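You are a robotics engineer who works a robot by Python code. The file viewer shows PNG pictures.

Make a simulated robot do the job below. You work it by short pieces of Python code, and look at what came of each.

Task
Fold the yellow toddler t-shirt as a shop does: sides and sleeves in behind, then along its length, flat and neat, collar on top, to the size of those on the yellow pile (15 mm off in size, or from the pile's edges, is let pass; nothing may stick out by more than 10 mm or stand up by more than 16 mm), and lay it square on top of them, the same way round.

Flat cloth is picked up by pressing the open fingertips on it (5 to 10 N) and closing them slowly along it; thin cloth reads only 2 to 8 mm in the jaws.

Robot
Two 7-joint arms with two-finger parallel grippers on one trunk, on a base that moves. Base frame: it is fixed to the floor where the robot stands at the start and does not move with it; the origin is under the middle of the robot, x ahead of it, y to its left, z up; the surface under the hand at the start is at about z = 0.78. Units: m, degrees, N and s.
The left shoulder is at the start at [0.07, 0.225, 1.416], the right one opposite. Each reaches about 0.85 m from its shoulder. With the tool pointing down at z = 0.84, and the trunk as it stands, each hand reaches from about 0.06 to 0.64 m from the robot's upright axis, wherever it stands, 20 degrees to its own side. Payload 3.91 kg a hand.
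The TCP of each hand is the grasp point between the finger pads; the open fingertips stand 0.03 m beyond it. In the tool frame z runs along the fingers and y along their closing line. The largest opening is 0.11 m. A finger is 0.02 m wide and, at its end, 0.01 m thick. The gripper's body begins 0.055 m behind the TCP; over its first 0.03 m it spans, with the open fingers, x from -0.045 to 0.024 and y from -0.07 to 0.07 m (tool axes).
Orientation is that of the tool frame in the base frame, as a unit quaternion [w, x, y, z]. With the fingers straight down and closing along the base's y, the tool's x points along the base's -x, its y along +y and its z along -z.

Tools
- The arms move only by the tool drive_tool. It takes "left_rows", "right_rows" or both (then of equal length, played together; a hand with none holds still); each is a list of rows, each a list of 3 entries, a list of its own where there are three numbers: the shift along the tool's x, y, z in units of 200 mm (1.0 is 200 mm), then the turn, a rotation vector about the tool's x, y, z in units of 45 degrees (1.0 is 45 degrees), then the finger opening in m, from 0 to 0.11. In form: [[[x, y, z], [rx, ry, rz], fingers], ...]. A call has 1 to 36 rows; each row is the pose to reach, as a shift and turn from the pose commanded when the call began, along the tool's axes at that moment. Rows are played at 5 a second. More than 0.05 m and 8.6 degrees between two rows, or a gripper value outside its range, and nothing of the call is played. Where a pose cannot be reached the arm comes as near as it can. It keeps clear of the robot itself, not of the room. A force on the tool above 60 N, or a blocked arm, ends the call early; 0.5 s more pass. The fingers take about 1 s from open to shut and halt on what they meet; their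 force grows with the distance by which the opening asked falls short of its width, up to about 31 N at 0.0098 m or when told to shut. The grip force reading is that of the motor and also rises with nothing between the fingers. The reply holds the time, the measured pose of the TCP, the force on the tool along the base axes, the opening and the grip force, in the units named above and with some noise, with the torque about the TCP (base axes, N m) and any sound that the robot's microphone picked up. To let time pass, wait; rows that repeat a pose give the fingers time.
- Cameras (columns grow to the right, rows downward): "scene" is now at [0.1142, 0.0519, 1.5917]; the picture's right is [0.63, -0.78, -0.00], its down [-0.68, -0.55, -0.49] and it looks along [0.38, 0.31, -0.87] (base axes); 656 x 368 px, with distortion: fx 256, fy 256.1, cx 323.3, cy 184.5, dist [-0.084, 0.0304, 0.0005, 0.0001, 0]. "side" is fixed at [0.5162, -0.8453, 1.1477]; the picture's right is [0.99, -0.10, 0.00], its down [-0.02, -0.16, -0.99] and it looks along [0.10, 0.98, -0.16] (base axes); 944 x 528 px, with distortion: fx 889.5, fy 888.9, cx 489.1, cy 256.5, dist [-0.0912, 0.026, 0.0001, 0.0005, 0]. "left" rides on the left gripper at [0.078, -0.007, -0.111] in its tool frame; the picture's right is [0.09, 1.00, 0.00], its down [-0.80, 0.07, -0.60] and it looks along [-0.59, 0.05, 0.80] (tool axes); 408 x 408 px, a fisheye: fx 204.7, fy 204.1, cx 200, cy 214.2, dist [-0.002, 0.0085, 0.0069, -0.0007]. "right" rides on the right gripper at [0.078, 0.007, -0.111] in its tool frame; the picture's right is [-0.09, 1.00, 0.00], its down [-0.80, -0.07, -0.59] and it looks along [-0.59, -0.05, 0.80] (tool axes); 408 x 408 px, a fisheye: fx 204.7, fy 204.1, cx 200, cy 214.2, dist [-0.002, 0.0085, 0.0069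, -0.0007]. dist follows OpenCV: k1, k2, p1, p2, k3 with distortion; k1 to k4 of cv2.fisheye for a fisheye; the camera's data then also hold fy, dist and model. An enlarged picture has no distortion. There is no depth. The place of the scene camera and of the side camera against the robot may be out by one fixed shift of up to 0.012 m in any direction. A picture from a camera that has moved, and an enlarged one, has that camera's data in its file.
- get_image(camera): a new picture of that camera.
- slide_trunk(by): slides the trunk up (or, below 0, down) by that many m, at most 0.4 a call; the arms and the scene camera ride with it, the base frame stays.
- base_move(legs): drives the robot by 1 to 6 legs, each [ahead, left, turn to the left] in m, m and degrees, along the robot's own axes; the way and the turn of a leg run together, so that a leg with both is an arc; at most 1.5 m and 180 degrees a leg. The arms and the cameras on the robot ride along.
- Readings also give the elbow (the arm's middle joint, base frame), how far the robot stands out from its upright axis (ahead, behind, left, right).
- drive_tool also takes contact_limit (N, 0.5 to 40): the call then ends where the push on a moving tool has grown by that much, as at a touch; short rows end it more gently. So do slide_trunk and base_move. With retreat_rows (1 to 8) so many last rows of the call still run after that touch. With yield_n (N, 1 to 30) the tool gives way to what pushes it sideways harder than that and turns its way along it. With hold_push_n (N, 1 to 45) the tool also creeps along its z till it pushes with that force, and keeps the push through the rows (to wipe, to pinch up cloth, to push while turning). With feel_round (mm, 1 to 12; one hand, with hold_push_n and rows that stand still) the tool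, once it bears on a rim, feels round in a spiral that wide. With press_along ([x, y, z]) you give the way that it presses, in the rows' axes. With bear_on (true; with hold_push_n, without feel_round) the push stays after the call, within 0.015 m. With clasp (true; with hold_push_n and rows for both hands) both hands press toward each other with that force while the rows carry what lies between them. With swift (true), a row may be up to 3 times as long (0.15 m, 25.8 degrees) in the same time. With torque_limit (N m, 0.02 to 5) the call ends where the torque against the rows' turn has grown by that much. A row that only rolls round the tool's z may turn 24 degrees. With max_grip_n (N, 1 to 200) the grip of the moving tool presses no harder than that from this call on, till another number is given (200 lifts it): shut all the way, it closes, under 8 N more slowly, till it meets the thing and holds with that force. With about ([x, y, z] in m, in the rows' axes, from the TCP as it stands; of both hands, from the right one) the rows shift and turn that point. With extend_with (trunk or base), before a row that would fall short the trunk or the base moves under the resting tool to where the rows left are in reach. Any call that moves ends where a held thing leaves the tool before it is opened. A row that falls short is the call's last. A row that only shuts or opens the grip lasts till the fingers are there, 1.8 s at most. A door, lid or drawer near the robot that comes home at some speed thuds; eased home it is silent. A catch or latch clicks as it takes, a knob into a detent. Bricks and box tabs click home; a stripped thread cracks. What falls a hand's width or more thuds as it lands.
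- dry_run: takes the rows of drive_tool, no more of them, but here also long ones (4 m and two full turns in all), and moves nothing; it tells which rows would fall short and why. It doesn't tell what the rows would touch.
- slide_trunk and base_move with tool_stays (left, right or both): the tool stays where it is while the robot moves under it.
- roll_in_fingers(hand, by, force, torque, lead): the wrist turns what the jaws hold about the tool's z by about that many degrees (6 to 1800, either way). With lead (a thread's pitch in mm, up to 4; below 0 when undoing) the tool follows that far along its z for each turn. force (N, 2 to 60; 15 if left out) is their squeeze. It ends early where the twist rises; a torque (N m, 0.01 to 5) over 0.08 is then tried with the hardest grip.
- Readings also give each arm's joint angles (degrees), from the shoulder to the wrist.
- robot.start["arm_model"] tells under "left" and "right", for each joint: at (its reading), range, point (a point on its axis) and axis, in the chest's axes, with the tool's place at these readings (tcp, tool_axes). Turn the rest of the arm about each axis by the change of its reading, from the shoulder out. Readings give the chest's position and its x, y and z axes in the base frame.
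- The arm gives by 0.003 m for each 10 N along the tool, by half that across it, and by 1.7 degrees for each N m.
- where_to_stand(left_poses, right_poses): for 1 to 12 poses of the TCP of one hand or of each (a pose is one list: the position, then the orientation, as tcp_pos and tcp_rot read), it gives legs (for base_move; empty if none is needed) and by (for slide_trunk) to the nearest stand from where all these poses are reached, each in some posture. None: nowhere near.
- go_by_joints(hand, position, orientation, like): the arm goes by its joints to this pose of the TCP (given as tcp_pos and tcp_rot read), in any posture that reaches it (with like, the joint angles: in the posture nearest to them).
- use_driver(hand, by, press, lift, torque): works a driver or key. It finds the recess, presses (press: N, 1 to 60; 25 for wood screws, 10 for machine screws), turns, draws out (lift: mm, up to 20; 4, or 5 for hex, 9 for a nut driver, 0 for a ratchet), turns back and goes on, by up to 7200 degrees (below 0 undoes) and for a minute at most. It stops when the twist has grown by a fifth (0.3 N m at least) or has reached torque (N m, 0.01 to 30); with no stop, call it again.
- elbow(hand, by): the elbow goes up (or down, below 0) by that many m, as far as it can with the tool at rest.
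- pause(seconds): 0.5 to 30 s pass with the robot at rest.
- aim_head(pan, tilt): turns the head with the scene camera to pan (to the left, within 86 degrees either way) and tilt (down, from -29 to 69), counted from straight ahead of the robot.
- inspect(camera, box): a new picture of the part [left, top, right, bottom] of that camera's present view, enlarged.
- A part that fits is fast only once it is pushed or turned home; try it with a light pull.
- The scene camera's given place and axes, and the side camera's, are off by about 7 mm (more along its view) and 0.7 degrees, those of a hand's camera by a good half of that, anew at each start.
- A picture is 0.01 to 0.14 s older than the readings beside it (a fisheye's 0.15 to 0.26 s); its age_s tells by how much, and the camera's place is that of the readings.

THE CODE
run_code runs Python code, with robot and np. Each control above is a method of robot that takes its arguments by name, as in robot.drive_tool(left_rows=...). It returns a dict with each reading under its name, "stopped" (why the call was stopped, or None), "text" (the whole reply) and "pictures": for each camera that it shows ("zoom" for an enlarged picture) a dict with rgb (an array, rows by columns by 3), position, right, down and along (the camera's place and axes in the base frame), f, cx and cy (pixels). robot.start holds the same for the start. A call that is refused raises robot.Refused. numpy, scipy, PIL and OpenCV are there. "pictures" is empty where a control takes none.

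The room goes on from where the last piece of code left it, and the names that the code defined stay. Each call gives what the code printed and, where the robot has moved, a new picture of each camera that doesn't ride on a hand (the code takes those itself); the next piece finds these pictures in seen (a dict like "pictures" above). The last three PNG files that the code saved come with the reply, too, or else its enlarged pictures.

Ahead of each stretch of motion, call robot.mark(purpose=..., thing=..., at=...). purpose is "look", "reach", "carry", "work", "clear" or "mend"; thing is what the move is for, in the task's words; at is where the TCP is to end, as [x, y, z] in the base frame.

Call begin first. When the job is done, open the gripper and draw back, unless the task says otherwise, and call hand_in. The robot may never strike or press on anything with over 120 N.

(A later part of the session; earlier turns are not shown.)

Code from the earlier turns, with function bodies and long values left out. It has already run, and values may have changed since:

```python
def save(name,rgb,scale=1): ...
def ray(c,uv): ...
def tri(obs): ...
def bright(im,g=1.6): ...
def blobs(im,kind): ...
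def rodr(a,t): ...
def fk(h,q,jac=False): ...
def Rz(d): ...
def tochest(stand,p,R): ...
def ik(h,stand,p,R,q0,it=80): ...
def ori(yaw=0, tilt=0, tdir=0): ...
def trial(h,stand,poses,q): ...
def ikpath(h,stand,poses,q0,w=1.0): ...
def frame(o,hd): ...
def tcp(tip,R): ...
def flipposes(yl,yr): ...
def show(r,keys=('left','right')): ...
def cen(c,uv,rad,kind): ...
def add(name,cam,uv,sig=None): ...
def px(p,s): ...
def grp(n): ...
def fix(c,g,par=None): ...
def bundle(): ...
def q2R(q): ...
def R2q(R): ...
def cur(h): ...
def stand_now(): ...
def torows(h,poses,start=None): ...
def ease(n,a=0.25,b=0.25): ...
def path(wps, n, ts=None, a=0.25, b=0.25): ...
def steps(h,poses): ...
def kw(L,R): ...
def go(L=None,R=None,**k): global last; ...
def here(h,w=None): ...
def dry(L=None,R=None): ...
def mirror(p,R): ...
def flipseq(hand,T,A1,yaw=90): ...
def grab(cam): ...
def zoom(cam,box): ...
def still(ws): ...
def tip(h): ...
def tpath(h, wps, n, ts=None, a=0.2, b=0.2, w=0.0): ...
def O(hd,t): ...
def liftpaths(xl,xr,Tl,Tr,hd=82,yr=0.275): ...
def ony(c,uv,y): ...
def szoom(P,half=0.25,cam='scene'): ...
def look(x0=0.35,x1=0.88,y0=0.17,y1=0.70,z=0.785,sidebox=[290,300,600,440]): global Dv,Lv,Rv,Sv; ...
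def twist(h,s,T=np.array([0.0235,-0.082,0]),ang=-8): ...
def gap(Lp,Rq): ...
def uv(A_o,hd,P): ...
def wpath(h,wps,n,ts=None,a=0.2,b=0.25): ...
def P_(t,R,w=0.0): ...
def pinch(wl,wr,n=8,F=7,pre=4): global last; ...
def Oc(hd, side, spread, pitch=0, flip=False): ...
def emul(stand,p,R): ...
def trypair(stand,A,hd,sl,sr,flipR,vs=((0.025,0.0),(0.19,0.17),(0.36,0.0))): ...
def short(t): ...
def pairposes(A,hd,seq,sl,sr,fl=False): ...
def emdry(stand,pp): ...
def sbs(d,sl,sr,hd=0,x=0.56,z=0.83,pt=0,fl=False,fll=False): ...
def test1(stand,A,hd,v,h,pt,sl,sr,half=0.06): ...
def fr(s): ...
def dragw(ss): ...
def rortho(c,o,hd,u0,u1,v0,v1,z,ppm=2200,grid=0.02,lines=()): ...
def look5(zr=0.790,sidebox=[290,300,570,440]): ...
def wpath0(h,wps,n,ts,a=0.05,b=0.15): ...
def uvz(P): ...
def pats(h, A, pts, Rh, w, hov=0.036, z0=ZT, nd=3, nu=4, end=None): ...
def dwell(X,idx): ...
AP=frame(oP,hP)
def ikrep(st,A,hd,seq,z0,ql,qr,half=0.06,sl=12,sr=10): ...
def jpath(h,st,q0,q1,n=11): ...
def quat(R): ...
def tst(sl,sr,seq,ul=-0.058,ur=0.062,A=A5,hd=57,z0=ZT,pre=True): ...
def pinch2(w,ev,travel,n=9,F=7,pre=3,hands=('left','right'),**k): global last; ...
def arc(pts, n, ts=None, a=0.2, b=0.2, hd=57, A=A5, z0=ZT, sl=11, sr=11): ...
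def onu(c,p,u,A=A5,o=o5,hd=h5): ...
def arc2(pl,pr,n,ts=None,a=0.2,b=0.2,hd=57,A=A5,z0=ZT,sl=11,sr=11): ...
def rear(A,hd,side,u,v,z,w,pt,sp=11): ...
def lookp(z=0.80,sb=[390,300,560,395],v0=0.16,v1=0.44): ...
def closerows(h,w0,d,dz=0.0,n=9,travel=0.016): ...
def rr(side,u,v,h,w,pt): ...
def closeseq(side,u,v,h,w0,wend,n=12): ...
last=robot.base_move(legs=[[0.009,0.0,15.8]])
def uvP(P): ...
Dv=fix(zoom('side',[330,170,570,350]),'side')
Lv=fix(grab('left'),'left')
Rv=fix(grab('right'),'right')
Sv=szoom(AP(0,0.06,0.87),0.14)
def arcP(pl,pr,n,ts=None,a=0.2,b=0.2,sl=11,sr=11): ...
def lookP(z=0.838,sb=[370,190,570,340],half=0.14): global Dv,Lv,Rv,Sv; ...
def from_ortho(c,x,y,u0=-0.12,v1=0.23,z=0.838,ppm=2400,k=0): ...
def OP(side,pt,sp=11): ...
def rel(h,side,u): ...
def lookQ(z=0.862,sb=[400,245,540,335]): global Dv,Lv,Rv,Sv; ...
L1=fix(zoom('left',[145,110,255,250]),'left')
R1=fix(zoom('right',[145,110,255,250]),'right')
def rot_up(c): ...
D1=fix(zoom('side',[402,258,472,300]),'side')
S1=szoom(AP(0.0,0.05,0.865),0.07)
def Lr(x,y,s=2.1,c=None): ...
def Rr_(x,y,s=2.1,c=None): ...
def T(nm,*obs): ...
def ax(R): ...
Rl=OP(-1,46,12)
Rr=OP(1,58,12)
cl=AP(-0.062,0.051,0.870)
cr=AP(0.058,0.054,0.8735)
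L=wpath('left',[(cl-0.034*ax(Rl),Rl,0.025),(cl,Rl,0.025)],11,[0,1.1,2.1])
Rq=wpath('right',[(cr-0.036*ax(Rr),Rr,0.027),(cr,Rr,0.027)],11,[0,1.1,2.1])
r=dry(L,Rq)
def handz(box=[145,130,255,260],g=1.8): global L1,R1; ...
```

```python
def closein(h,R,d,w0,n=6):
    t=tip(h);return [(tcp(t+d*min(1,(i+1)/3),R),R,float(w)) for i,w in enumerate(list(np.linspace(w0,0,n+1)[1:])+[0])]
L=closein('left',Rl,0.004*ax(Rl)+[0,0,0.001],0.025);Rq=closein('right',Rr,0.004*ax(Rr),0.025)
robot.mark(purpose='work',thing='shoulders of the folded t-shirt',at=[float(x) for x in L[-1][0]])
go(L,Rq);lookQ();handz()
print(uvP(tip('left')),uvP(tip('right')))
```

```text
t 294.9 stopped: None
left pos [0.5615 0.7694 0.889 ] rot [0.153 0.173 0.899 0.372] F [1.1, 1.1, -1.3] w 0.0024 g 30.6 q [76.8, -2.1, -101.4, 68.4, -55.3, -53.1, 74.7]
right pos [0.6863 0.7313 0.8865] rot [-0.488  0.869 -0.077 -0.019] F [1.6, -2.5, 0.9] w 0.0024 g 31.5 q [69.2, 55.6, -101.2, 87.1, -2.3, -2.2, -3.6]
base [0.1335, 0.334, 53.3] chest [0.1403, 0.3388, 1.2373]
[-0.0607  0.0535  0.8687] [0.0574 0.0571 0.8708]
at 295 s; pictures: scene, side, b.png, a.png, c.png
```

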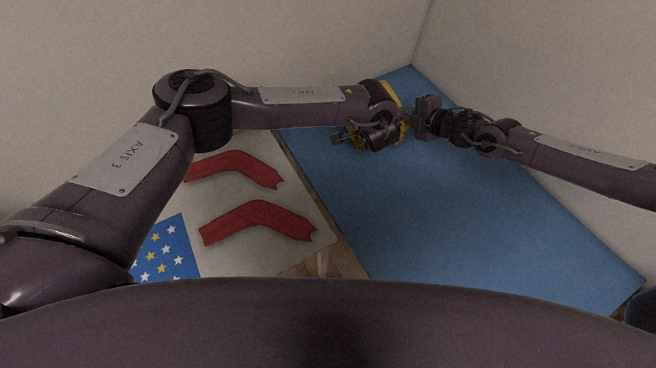

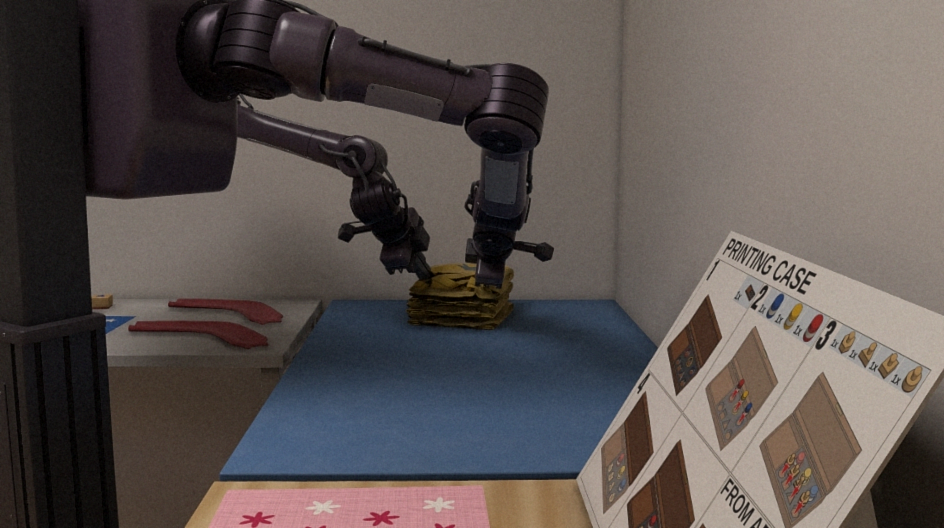

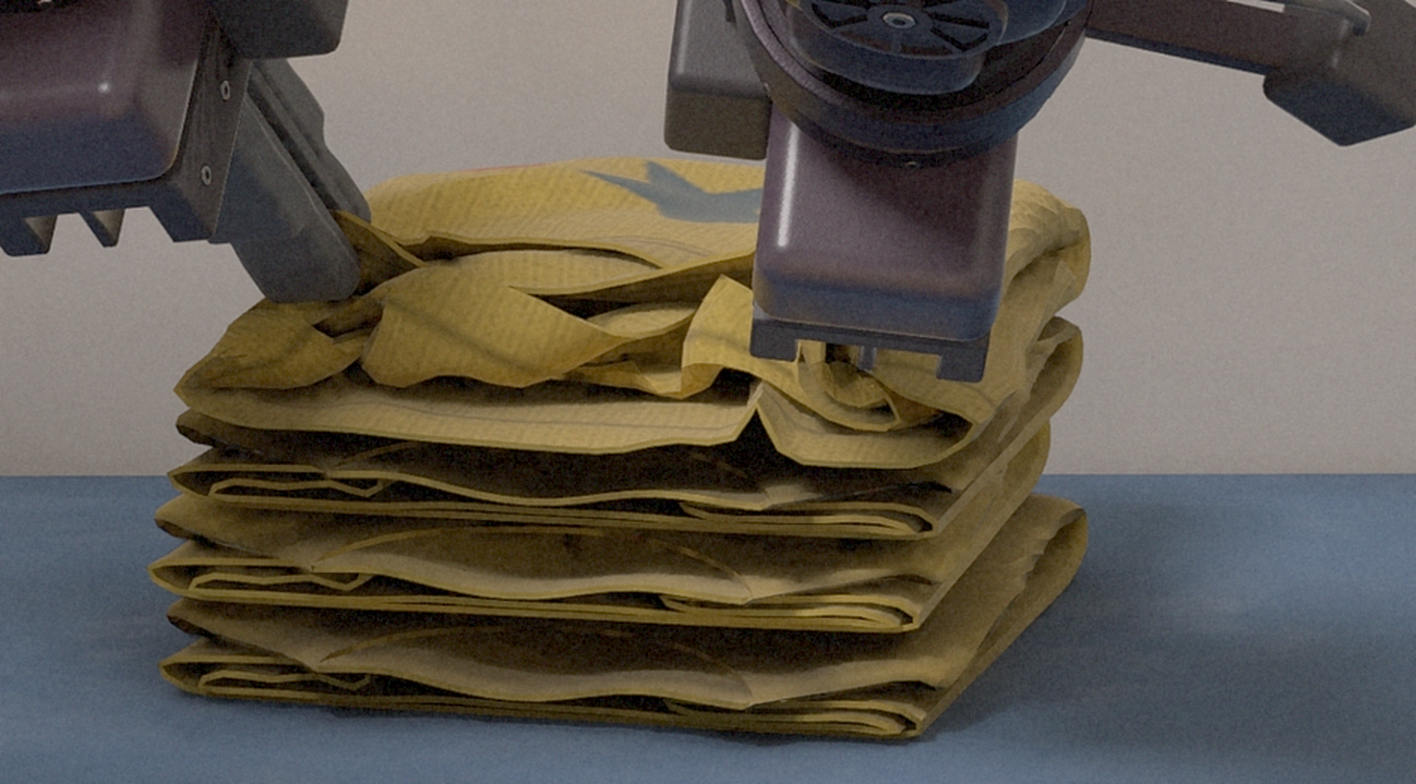

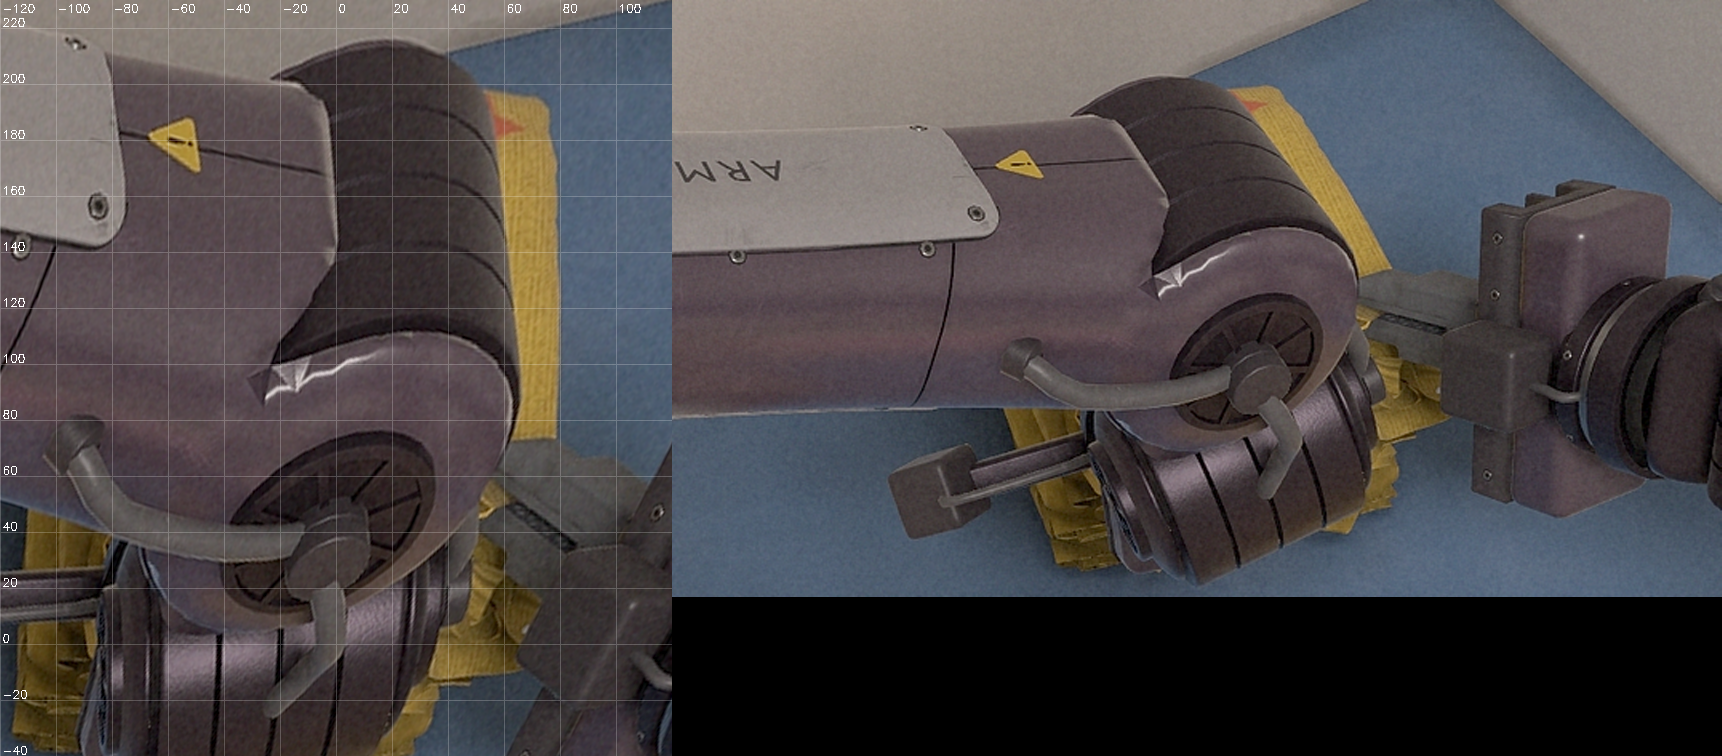

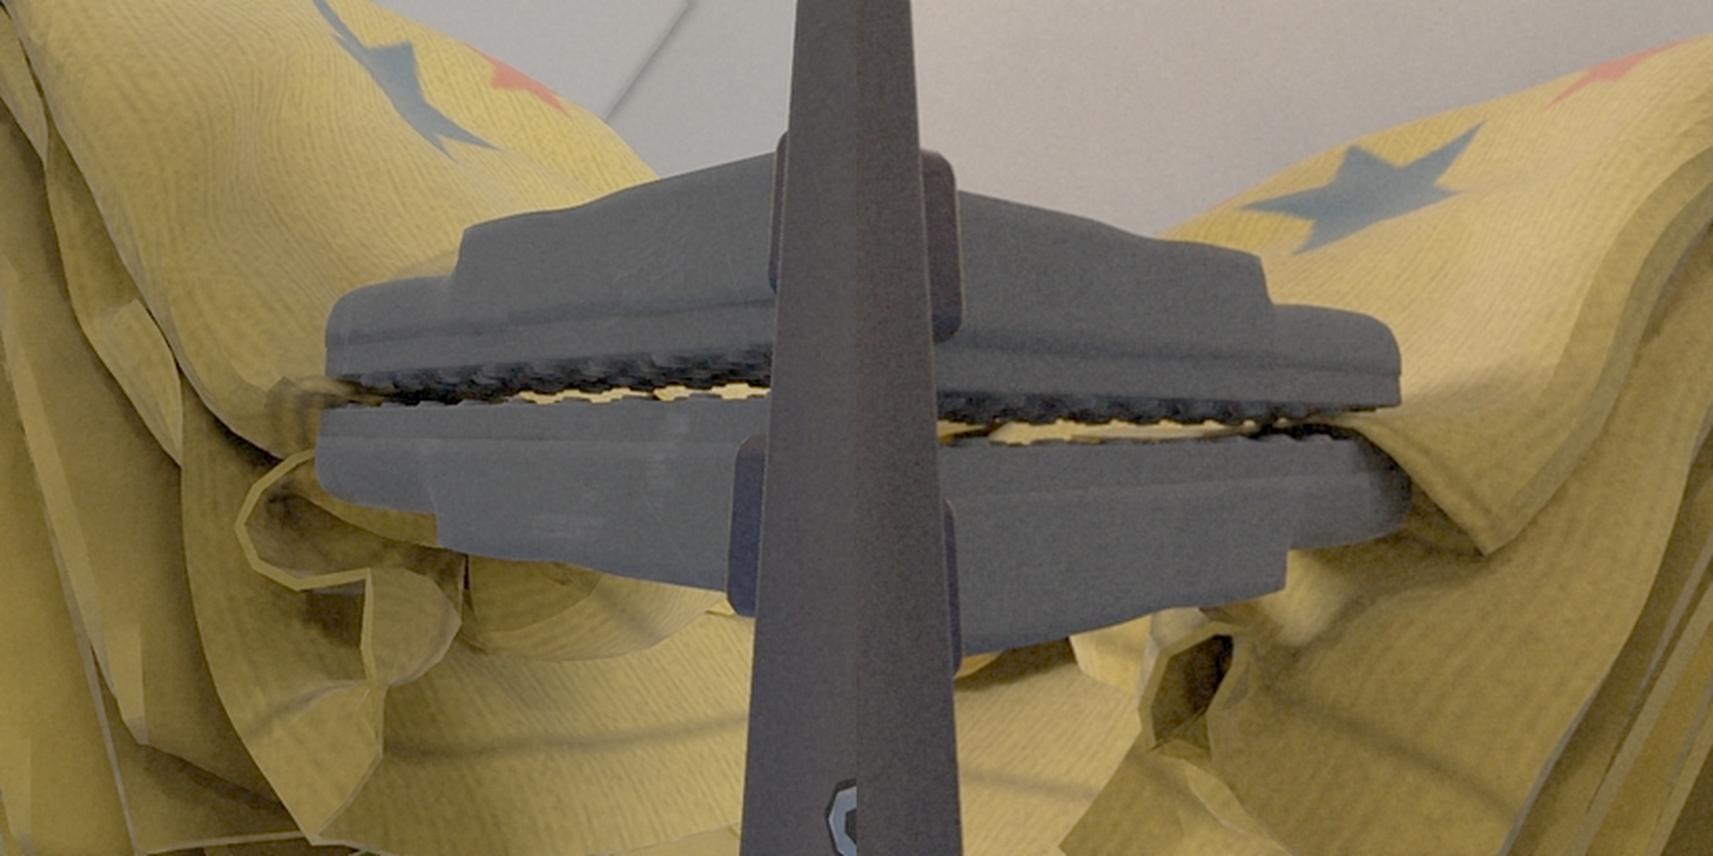

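```python
import inspect as _i
print(uvP(tip('left')),uvP(tip('right')))
```

```text
[-0.0607  0.0535  0.8687] [0.0574 0.0571 0.8708]
at 295 s; pictures: none, as the robot has not moved
```

```python
show(last)
lookQ(0.868)
```

```text
t 294.9 stopped: None
left pos [0.5615 0.7694 0.889 ] rot [0.153 0.173 0.899 0.372] F [1.1, 1.1, -1.3] w 0.0024 g 30.6 q [76.8, -2.1, -101.4, 68.4, -55.3, -53.1, 74.7]
right pos [0.6863 0.7313 0.8865] rot [-0.488  0.869 -0.077 -0.019] F [1.6, -2.5, 0.9] w 0.0024 g 31.5 q [69.2, 55.6, -101.2, 87.1, -2.3, -2.2, -3.6]
base [0.1335, 0.334, 53.3] chest [0.1403, 0.3388, 1.2373]
at 295 s; pictures: b.png, c.png, a.png
```

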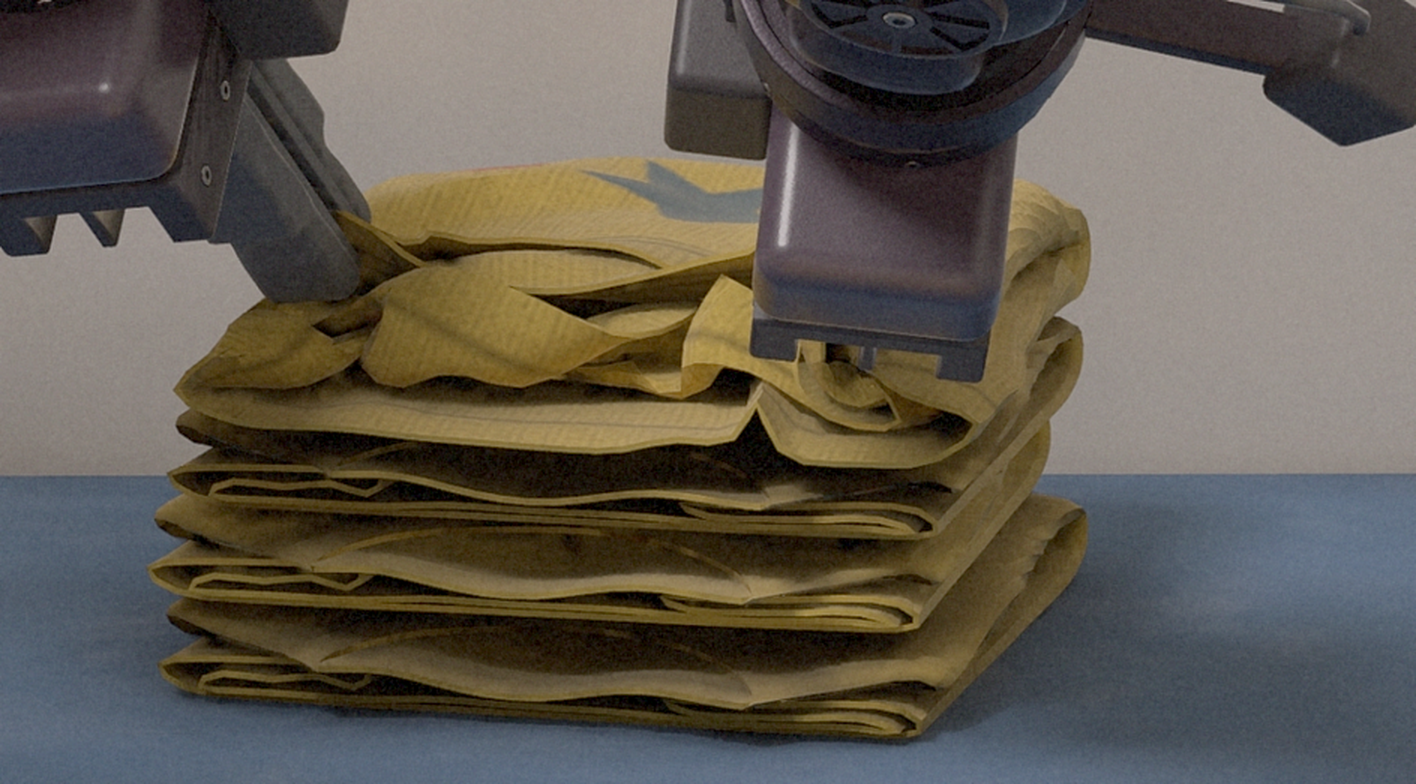

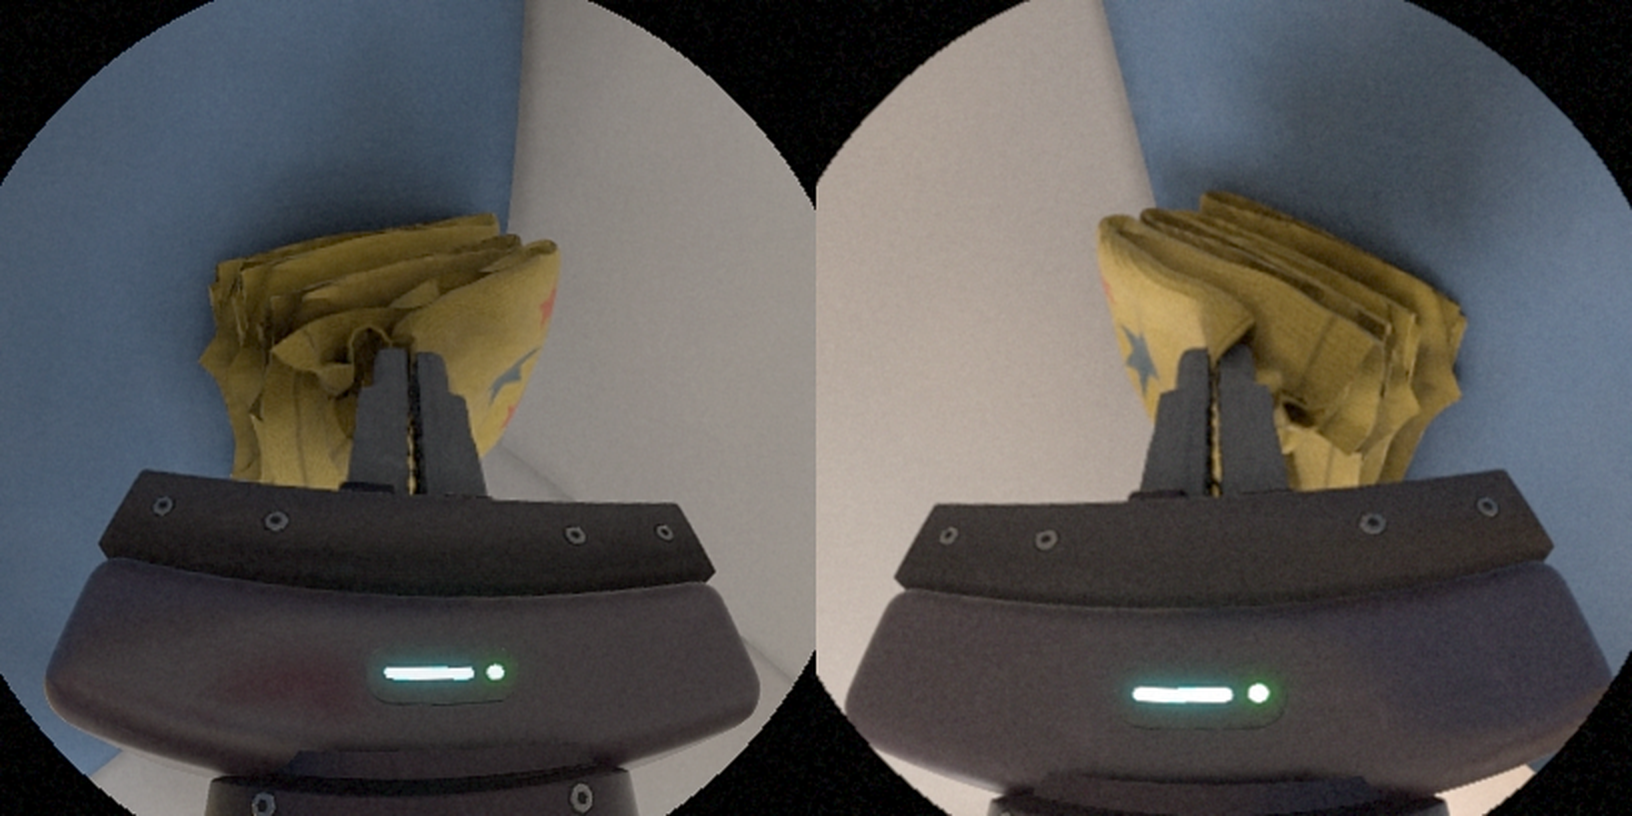

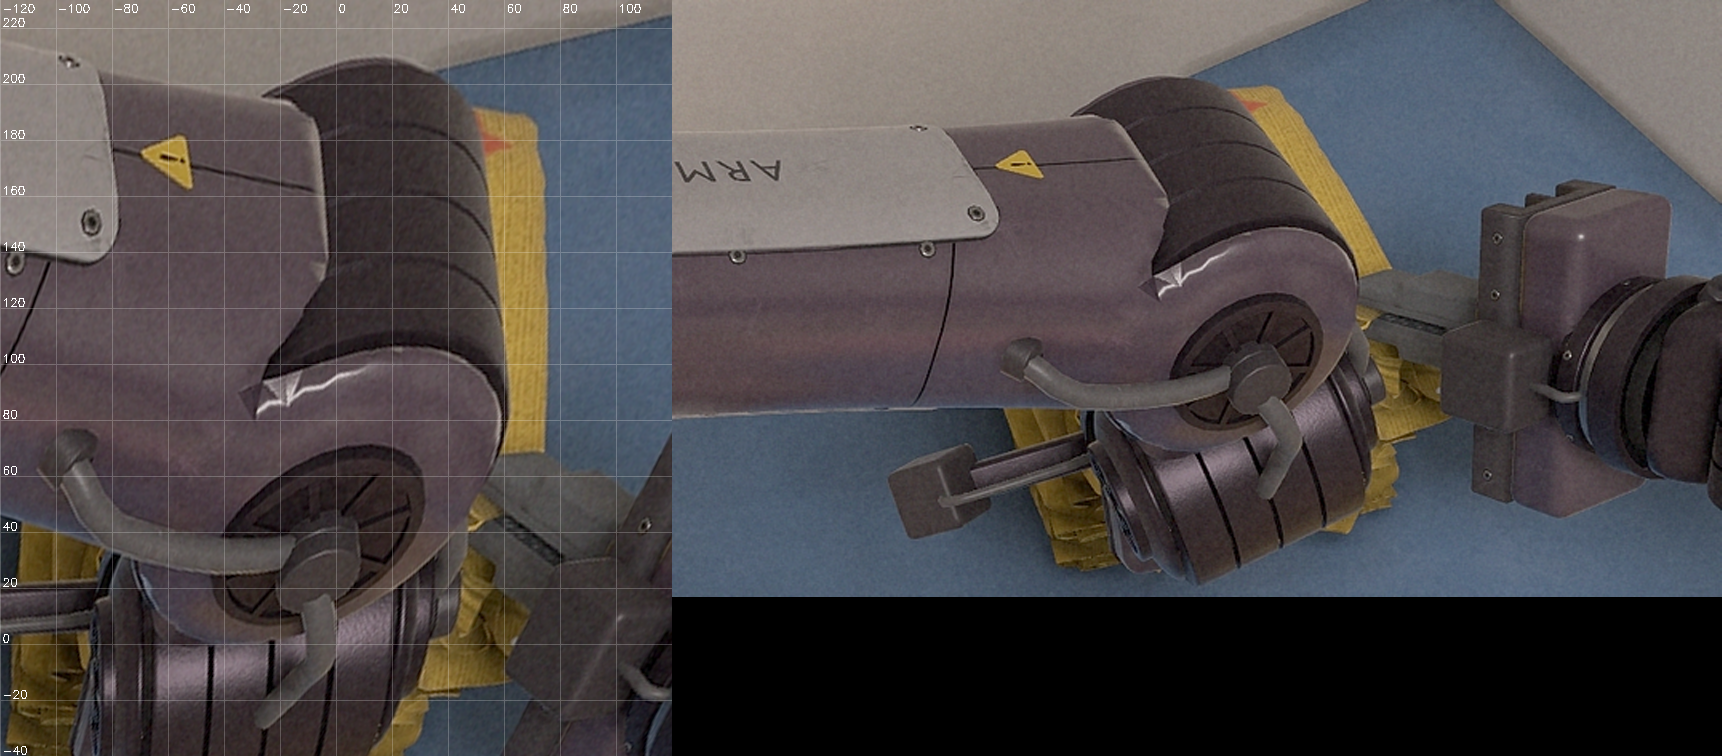

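```python
handz([100,95,290,260],1.9)
D0=fix(zoom('side',[405,255,500,315]),'side');save('b.png',bright(D0['rgb'],1.7),1.6)
D00=Dv;L00=Lv;R00=Rv;S00=Sv
```

```text
at 295 s; pictures: c.png, b.png
```

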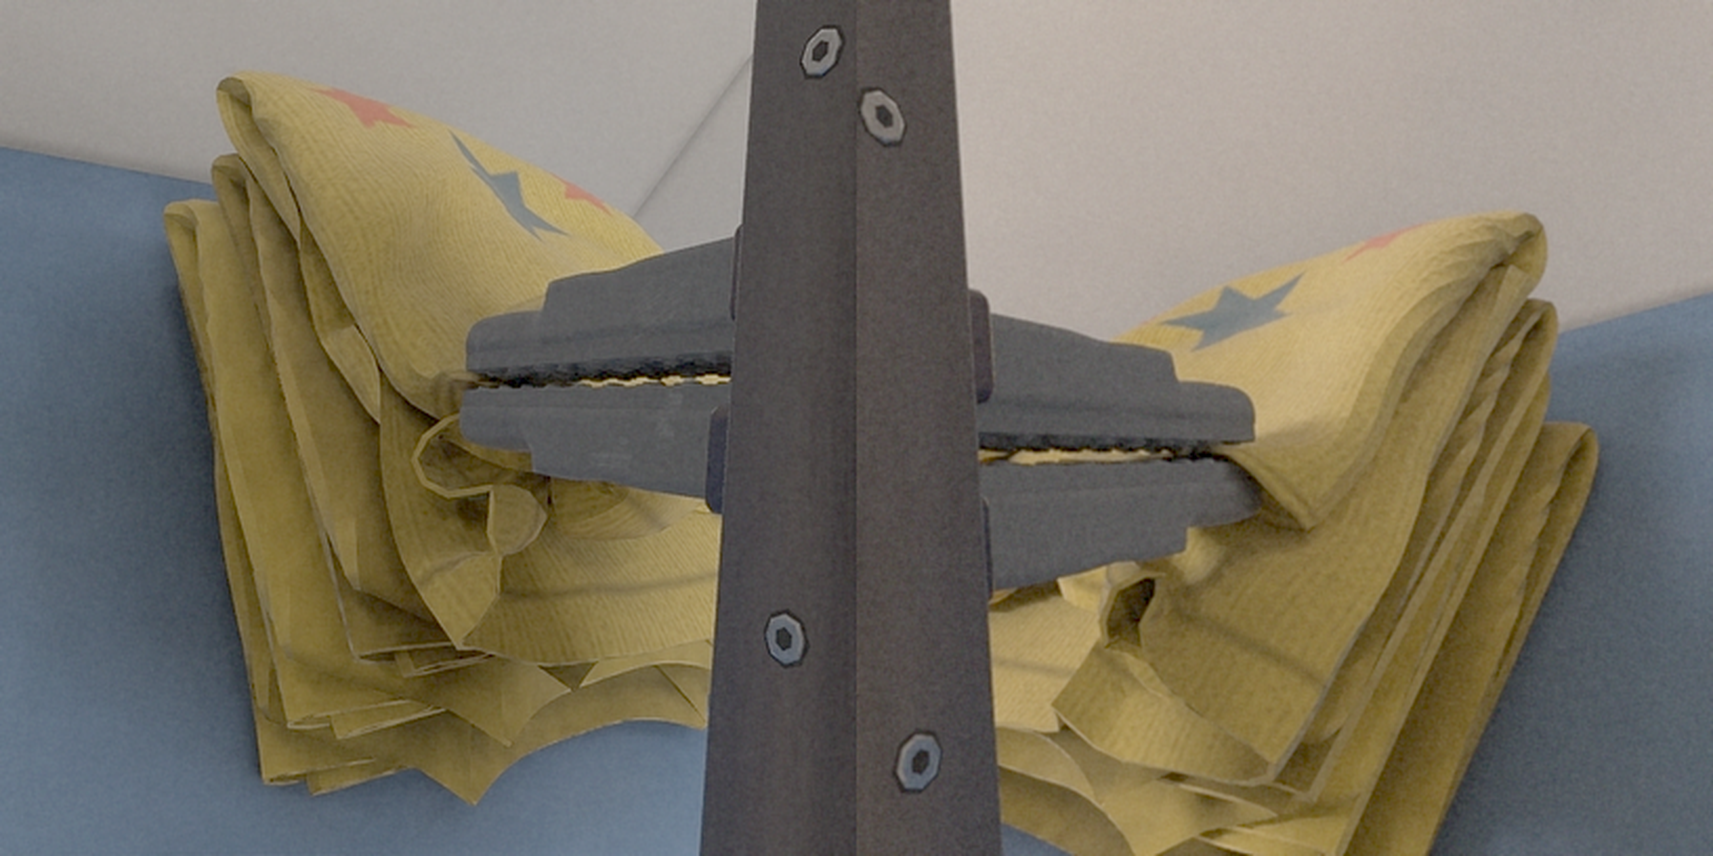

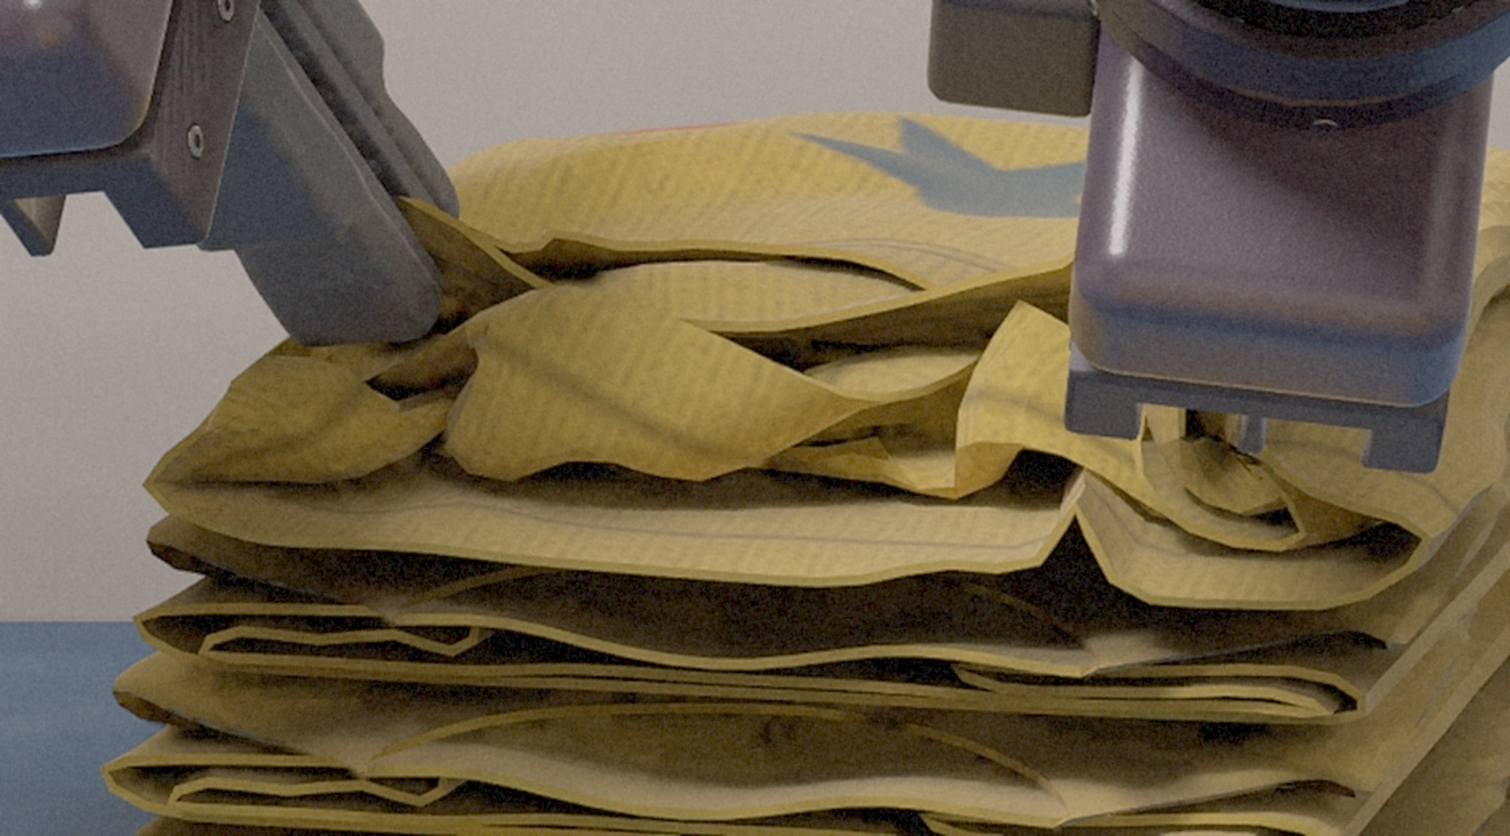

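```python
L,Rq=arcP([(-0.0607,0.037,0.8725,54)],[(0.0574,0.0415,0.873,60)],7,None,0.3,0.3,12,12)
r=dry(L,Rq)
if 'every row' in r['text']:
    robot.mark(purpose='mend',thing='yellow t-shirt: draw the collar end level with the hem',at=list(map(float,L[-1][0])))
    go(L,Rq)
    print(uvP(tip('left')),uvP(tip('right')))
    lookQ(0.868);handz([100,95,290,260],1.9)
```

```text
steps (np.float64(0.0035), np.float64(1.4)) (np.float64(0.0029), np.float64(0.4)) | every row is in reach
t 296.6 stopped: None
left pos [0.5554 0.7517 0.8902] rot [0.158 0.179 0.87  0.43 ] F [2.3, 3.7, -2.1] w 0.0024 g 30.9 q [75.8, -3.7, -104.5, 71.6, -55.4, -62.6, 77.6]
right pos [0.6809 0.7165 0.8875] rot [-0.505  0.86  -0.077 -0.014] F [2.2, -0.5, 2.5] w 0.0024 g 31.2 q [67.3, 58.4, -101.4, 90.5, 1.8, -3.2, -5.4]
base [0.1335, 0.334, 53.3] chest [0.1403, 0.3387, 1.2373]
[-0.0613  0.0372  0.8728] [0.0567 0.042  0.8728]
at 297 s; pictures: scene, side, b.png, a.png, c.png
```

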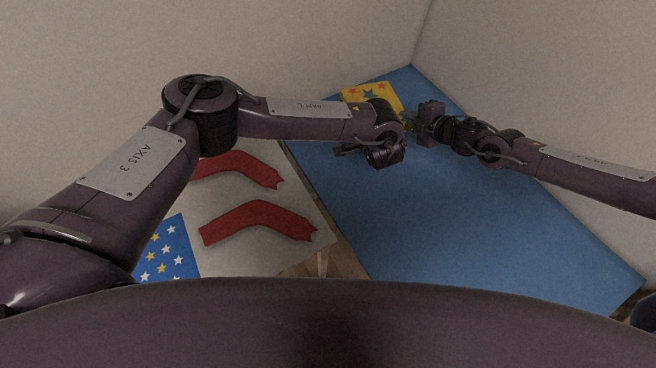

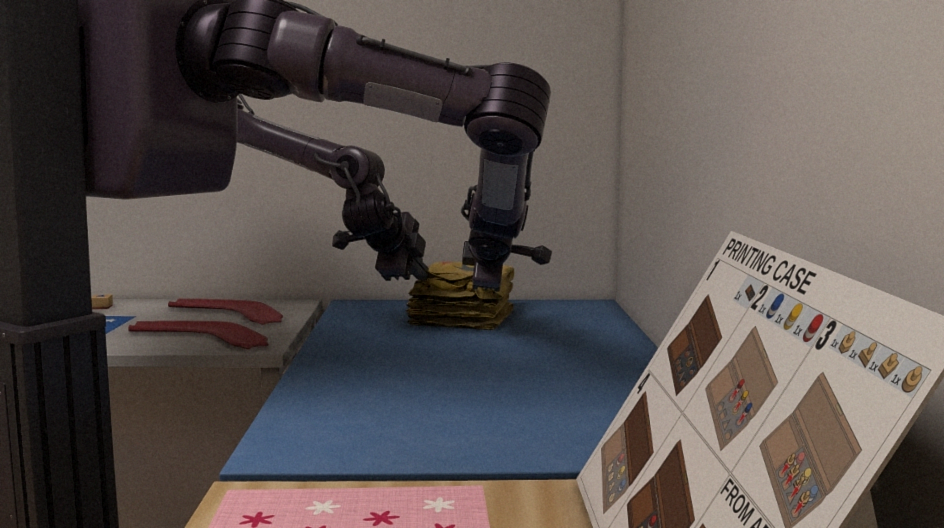

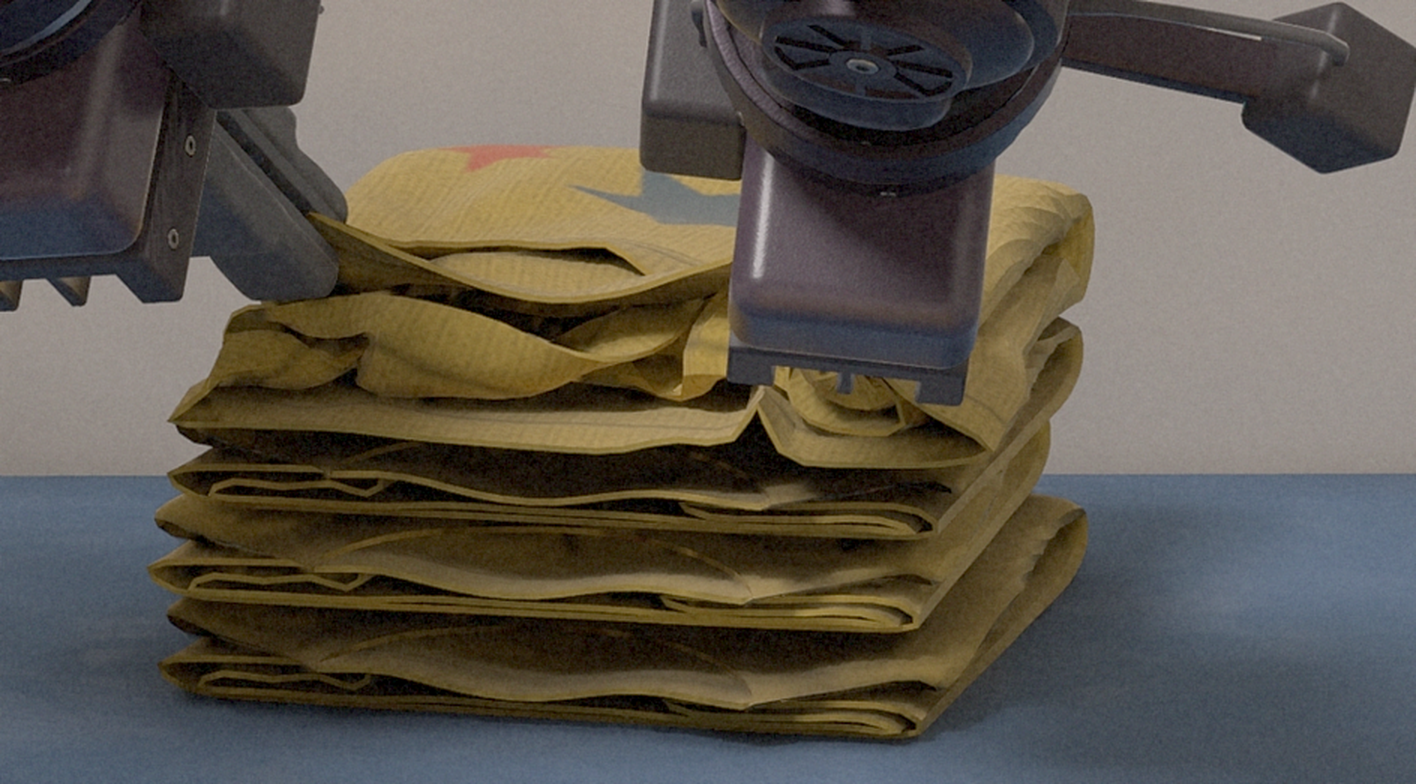

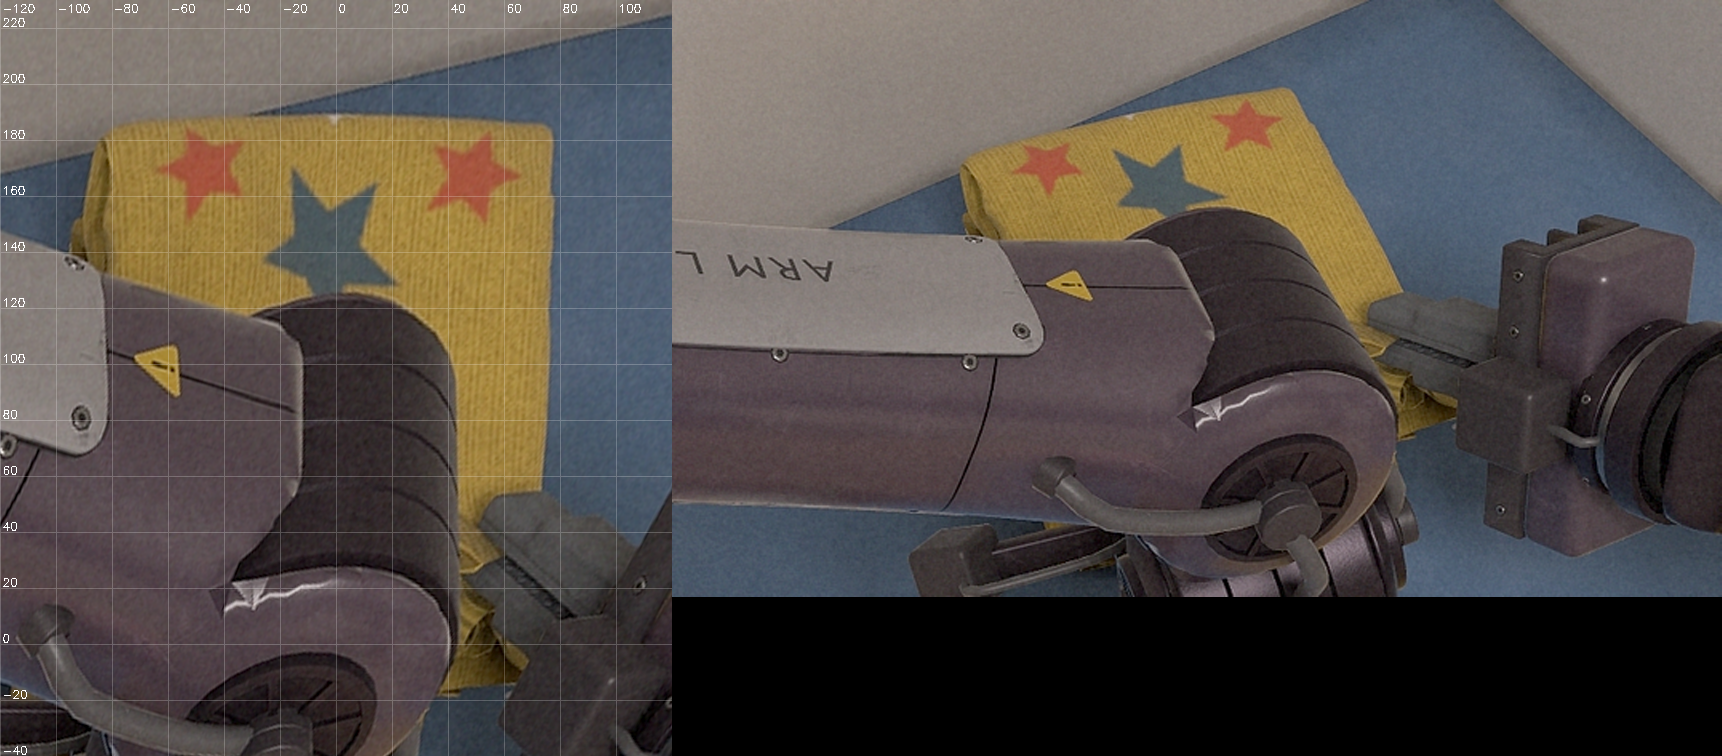

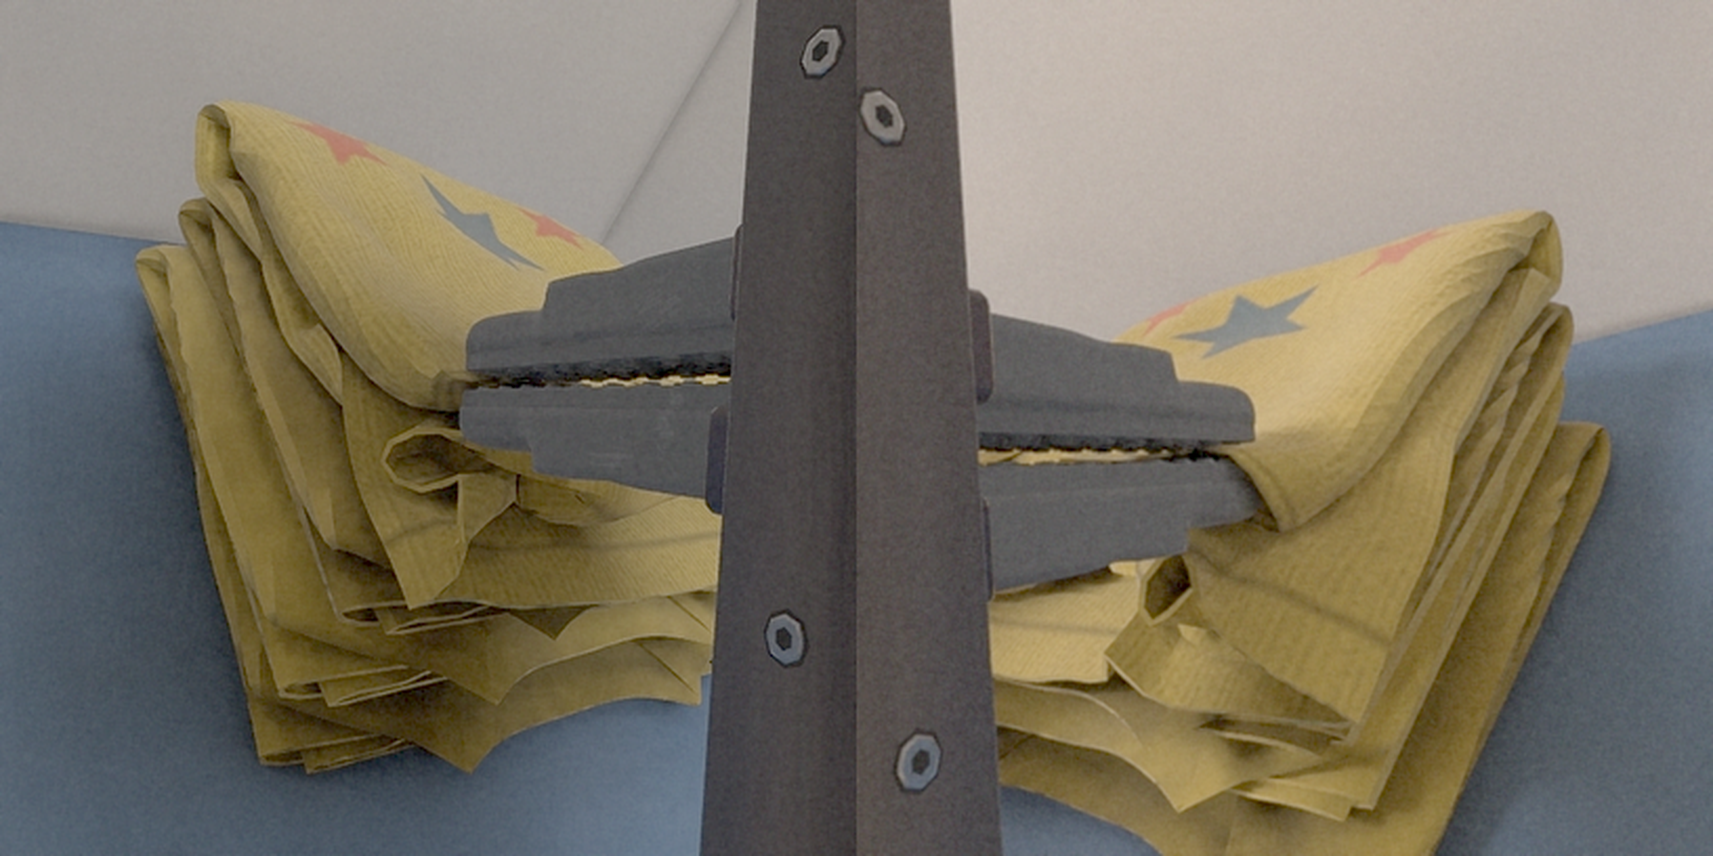

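```python
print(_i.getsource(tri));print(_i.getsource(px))
def onplane(c,q,p0,n):
    o,d=ray(c,q) if 'ray' in globals() else (None,None)
    t=((p0-o)@n)/(d@n);return o+t*d
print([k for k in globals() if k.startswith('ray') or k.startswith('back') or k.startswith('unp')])
T('near hem corner',(Dv,px((168,422),1.5)),Lr(408,607))
T('far hem corner',(Dv,px((990,455),1.5)),Rr_(1355,735))
T('hem pleat',(Dv,px((760,390),1.5)),Rr_(1108,662))
T('red star near',Lr(343,145),(Dv,px((495,153),1.5)))
T('blue star',Lr(478,225),Rr_(1250,322))
T('near fold corner top',Lr(215,104),(Dv,px((405,152),1.5)))
T('far fold corner',Rr_(1555,235),(Dv,px((1090,205),1.5)))
```

```text
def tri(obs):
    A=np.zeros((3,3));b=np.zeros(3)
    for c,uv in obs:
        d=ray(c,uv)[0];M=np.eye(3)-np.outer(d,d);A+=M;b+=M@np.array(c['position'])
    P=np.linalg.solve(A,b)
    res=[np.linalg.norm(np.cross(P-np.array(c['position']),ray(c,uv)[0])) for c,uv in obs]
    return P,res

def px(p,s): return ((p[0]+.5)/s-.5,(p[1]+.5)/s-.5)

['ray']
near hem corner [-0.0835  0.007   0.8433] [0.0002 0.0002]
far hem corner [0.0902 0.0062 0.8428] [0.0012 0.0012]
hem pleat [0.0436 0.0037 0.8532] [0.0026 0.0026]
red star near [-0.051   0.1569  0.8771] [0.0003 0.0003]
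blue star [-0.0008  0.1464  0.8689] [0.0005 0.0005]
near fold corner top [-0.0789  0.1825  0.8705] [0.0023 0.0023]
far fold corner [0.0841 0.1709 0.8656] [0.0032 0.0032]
at 297 s; pictures: none, as the robot has not moved
```

```python
def onplane(c,q,p0,n):
    o=np.array(c['position']);d=ray(c,q)[0];t=((p0-o)@n)/(d@n);return o+t*d
Rl=cur('left')[1];print('near neck tip',uvP(onplane(Dv,px((308,212),1.5),tip('left'),Rl[:,1])))
for z in(0.862,0.866,0.87):print('back neck mid',z,uvP(onplane(Dv,px((570,302),1.5),np.array([0,0,z]),np.array([0,0,1.]))))
T('far shoulder corner',Rr_(1282,527),(R00,(0,0))) if False else None
Rr=cur('right')[1];print('far shoulder',uvP(onplane(*Rr_(1282,527),tip('right'),Rr[:,1])))
D1=fix(zoom('side',[405,255,500,315]),'side');save('b.png',bright(D1['rgb'],1.7),1.6)
handz([170,150,240,250],2.2)
```

```text
near neck tip [-0.0567  0.019   0.8862]
back neck mid 0.862 [-0.0106  0.0591  0.862 ]
back neck mid 0.866 [-0.0054  0.0372  0.866 ]
back neck mid 0.87 [-0.0002  0.0153  0.87  ]
far shoulder [ 0.2139 -0.1346  0.9749]
at 297 s; pictures: b.png, c.png
```

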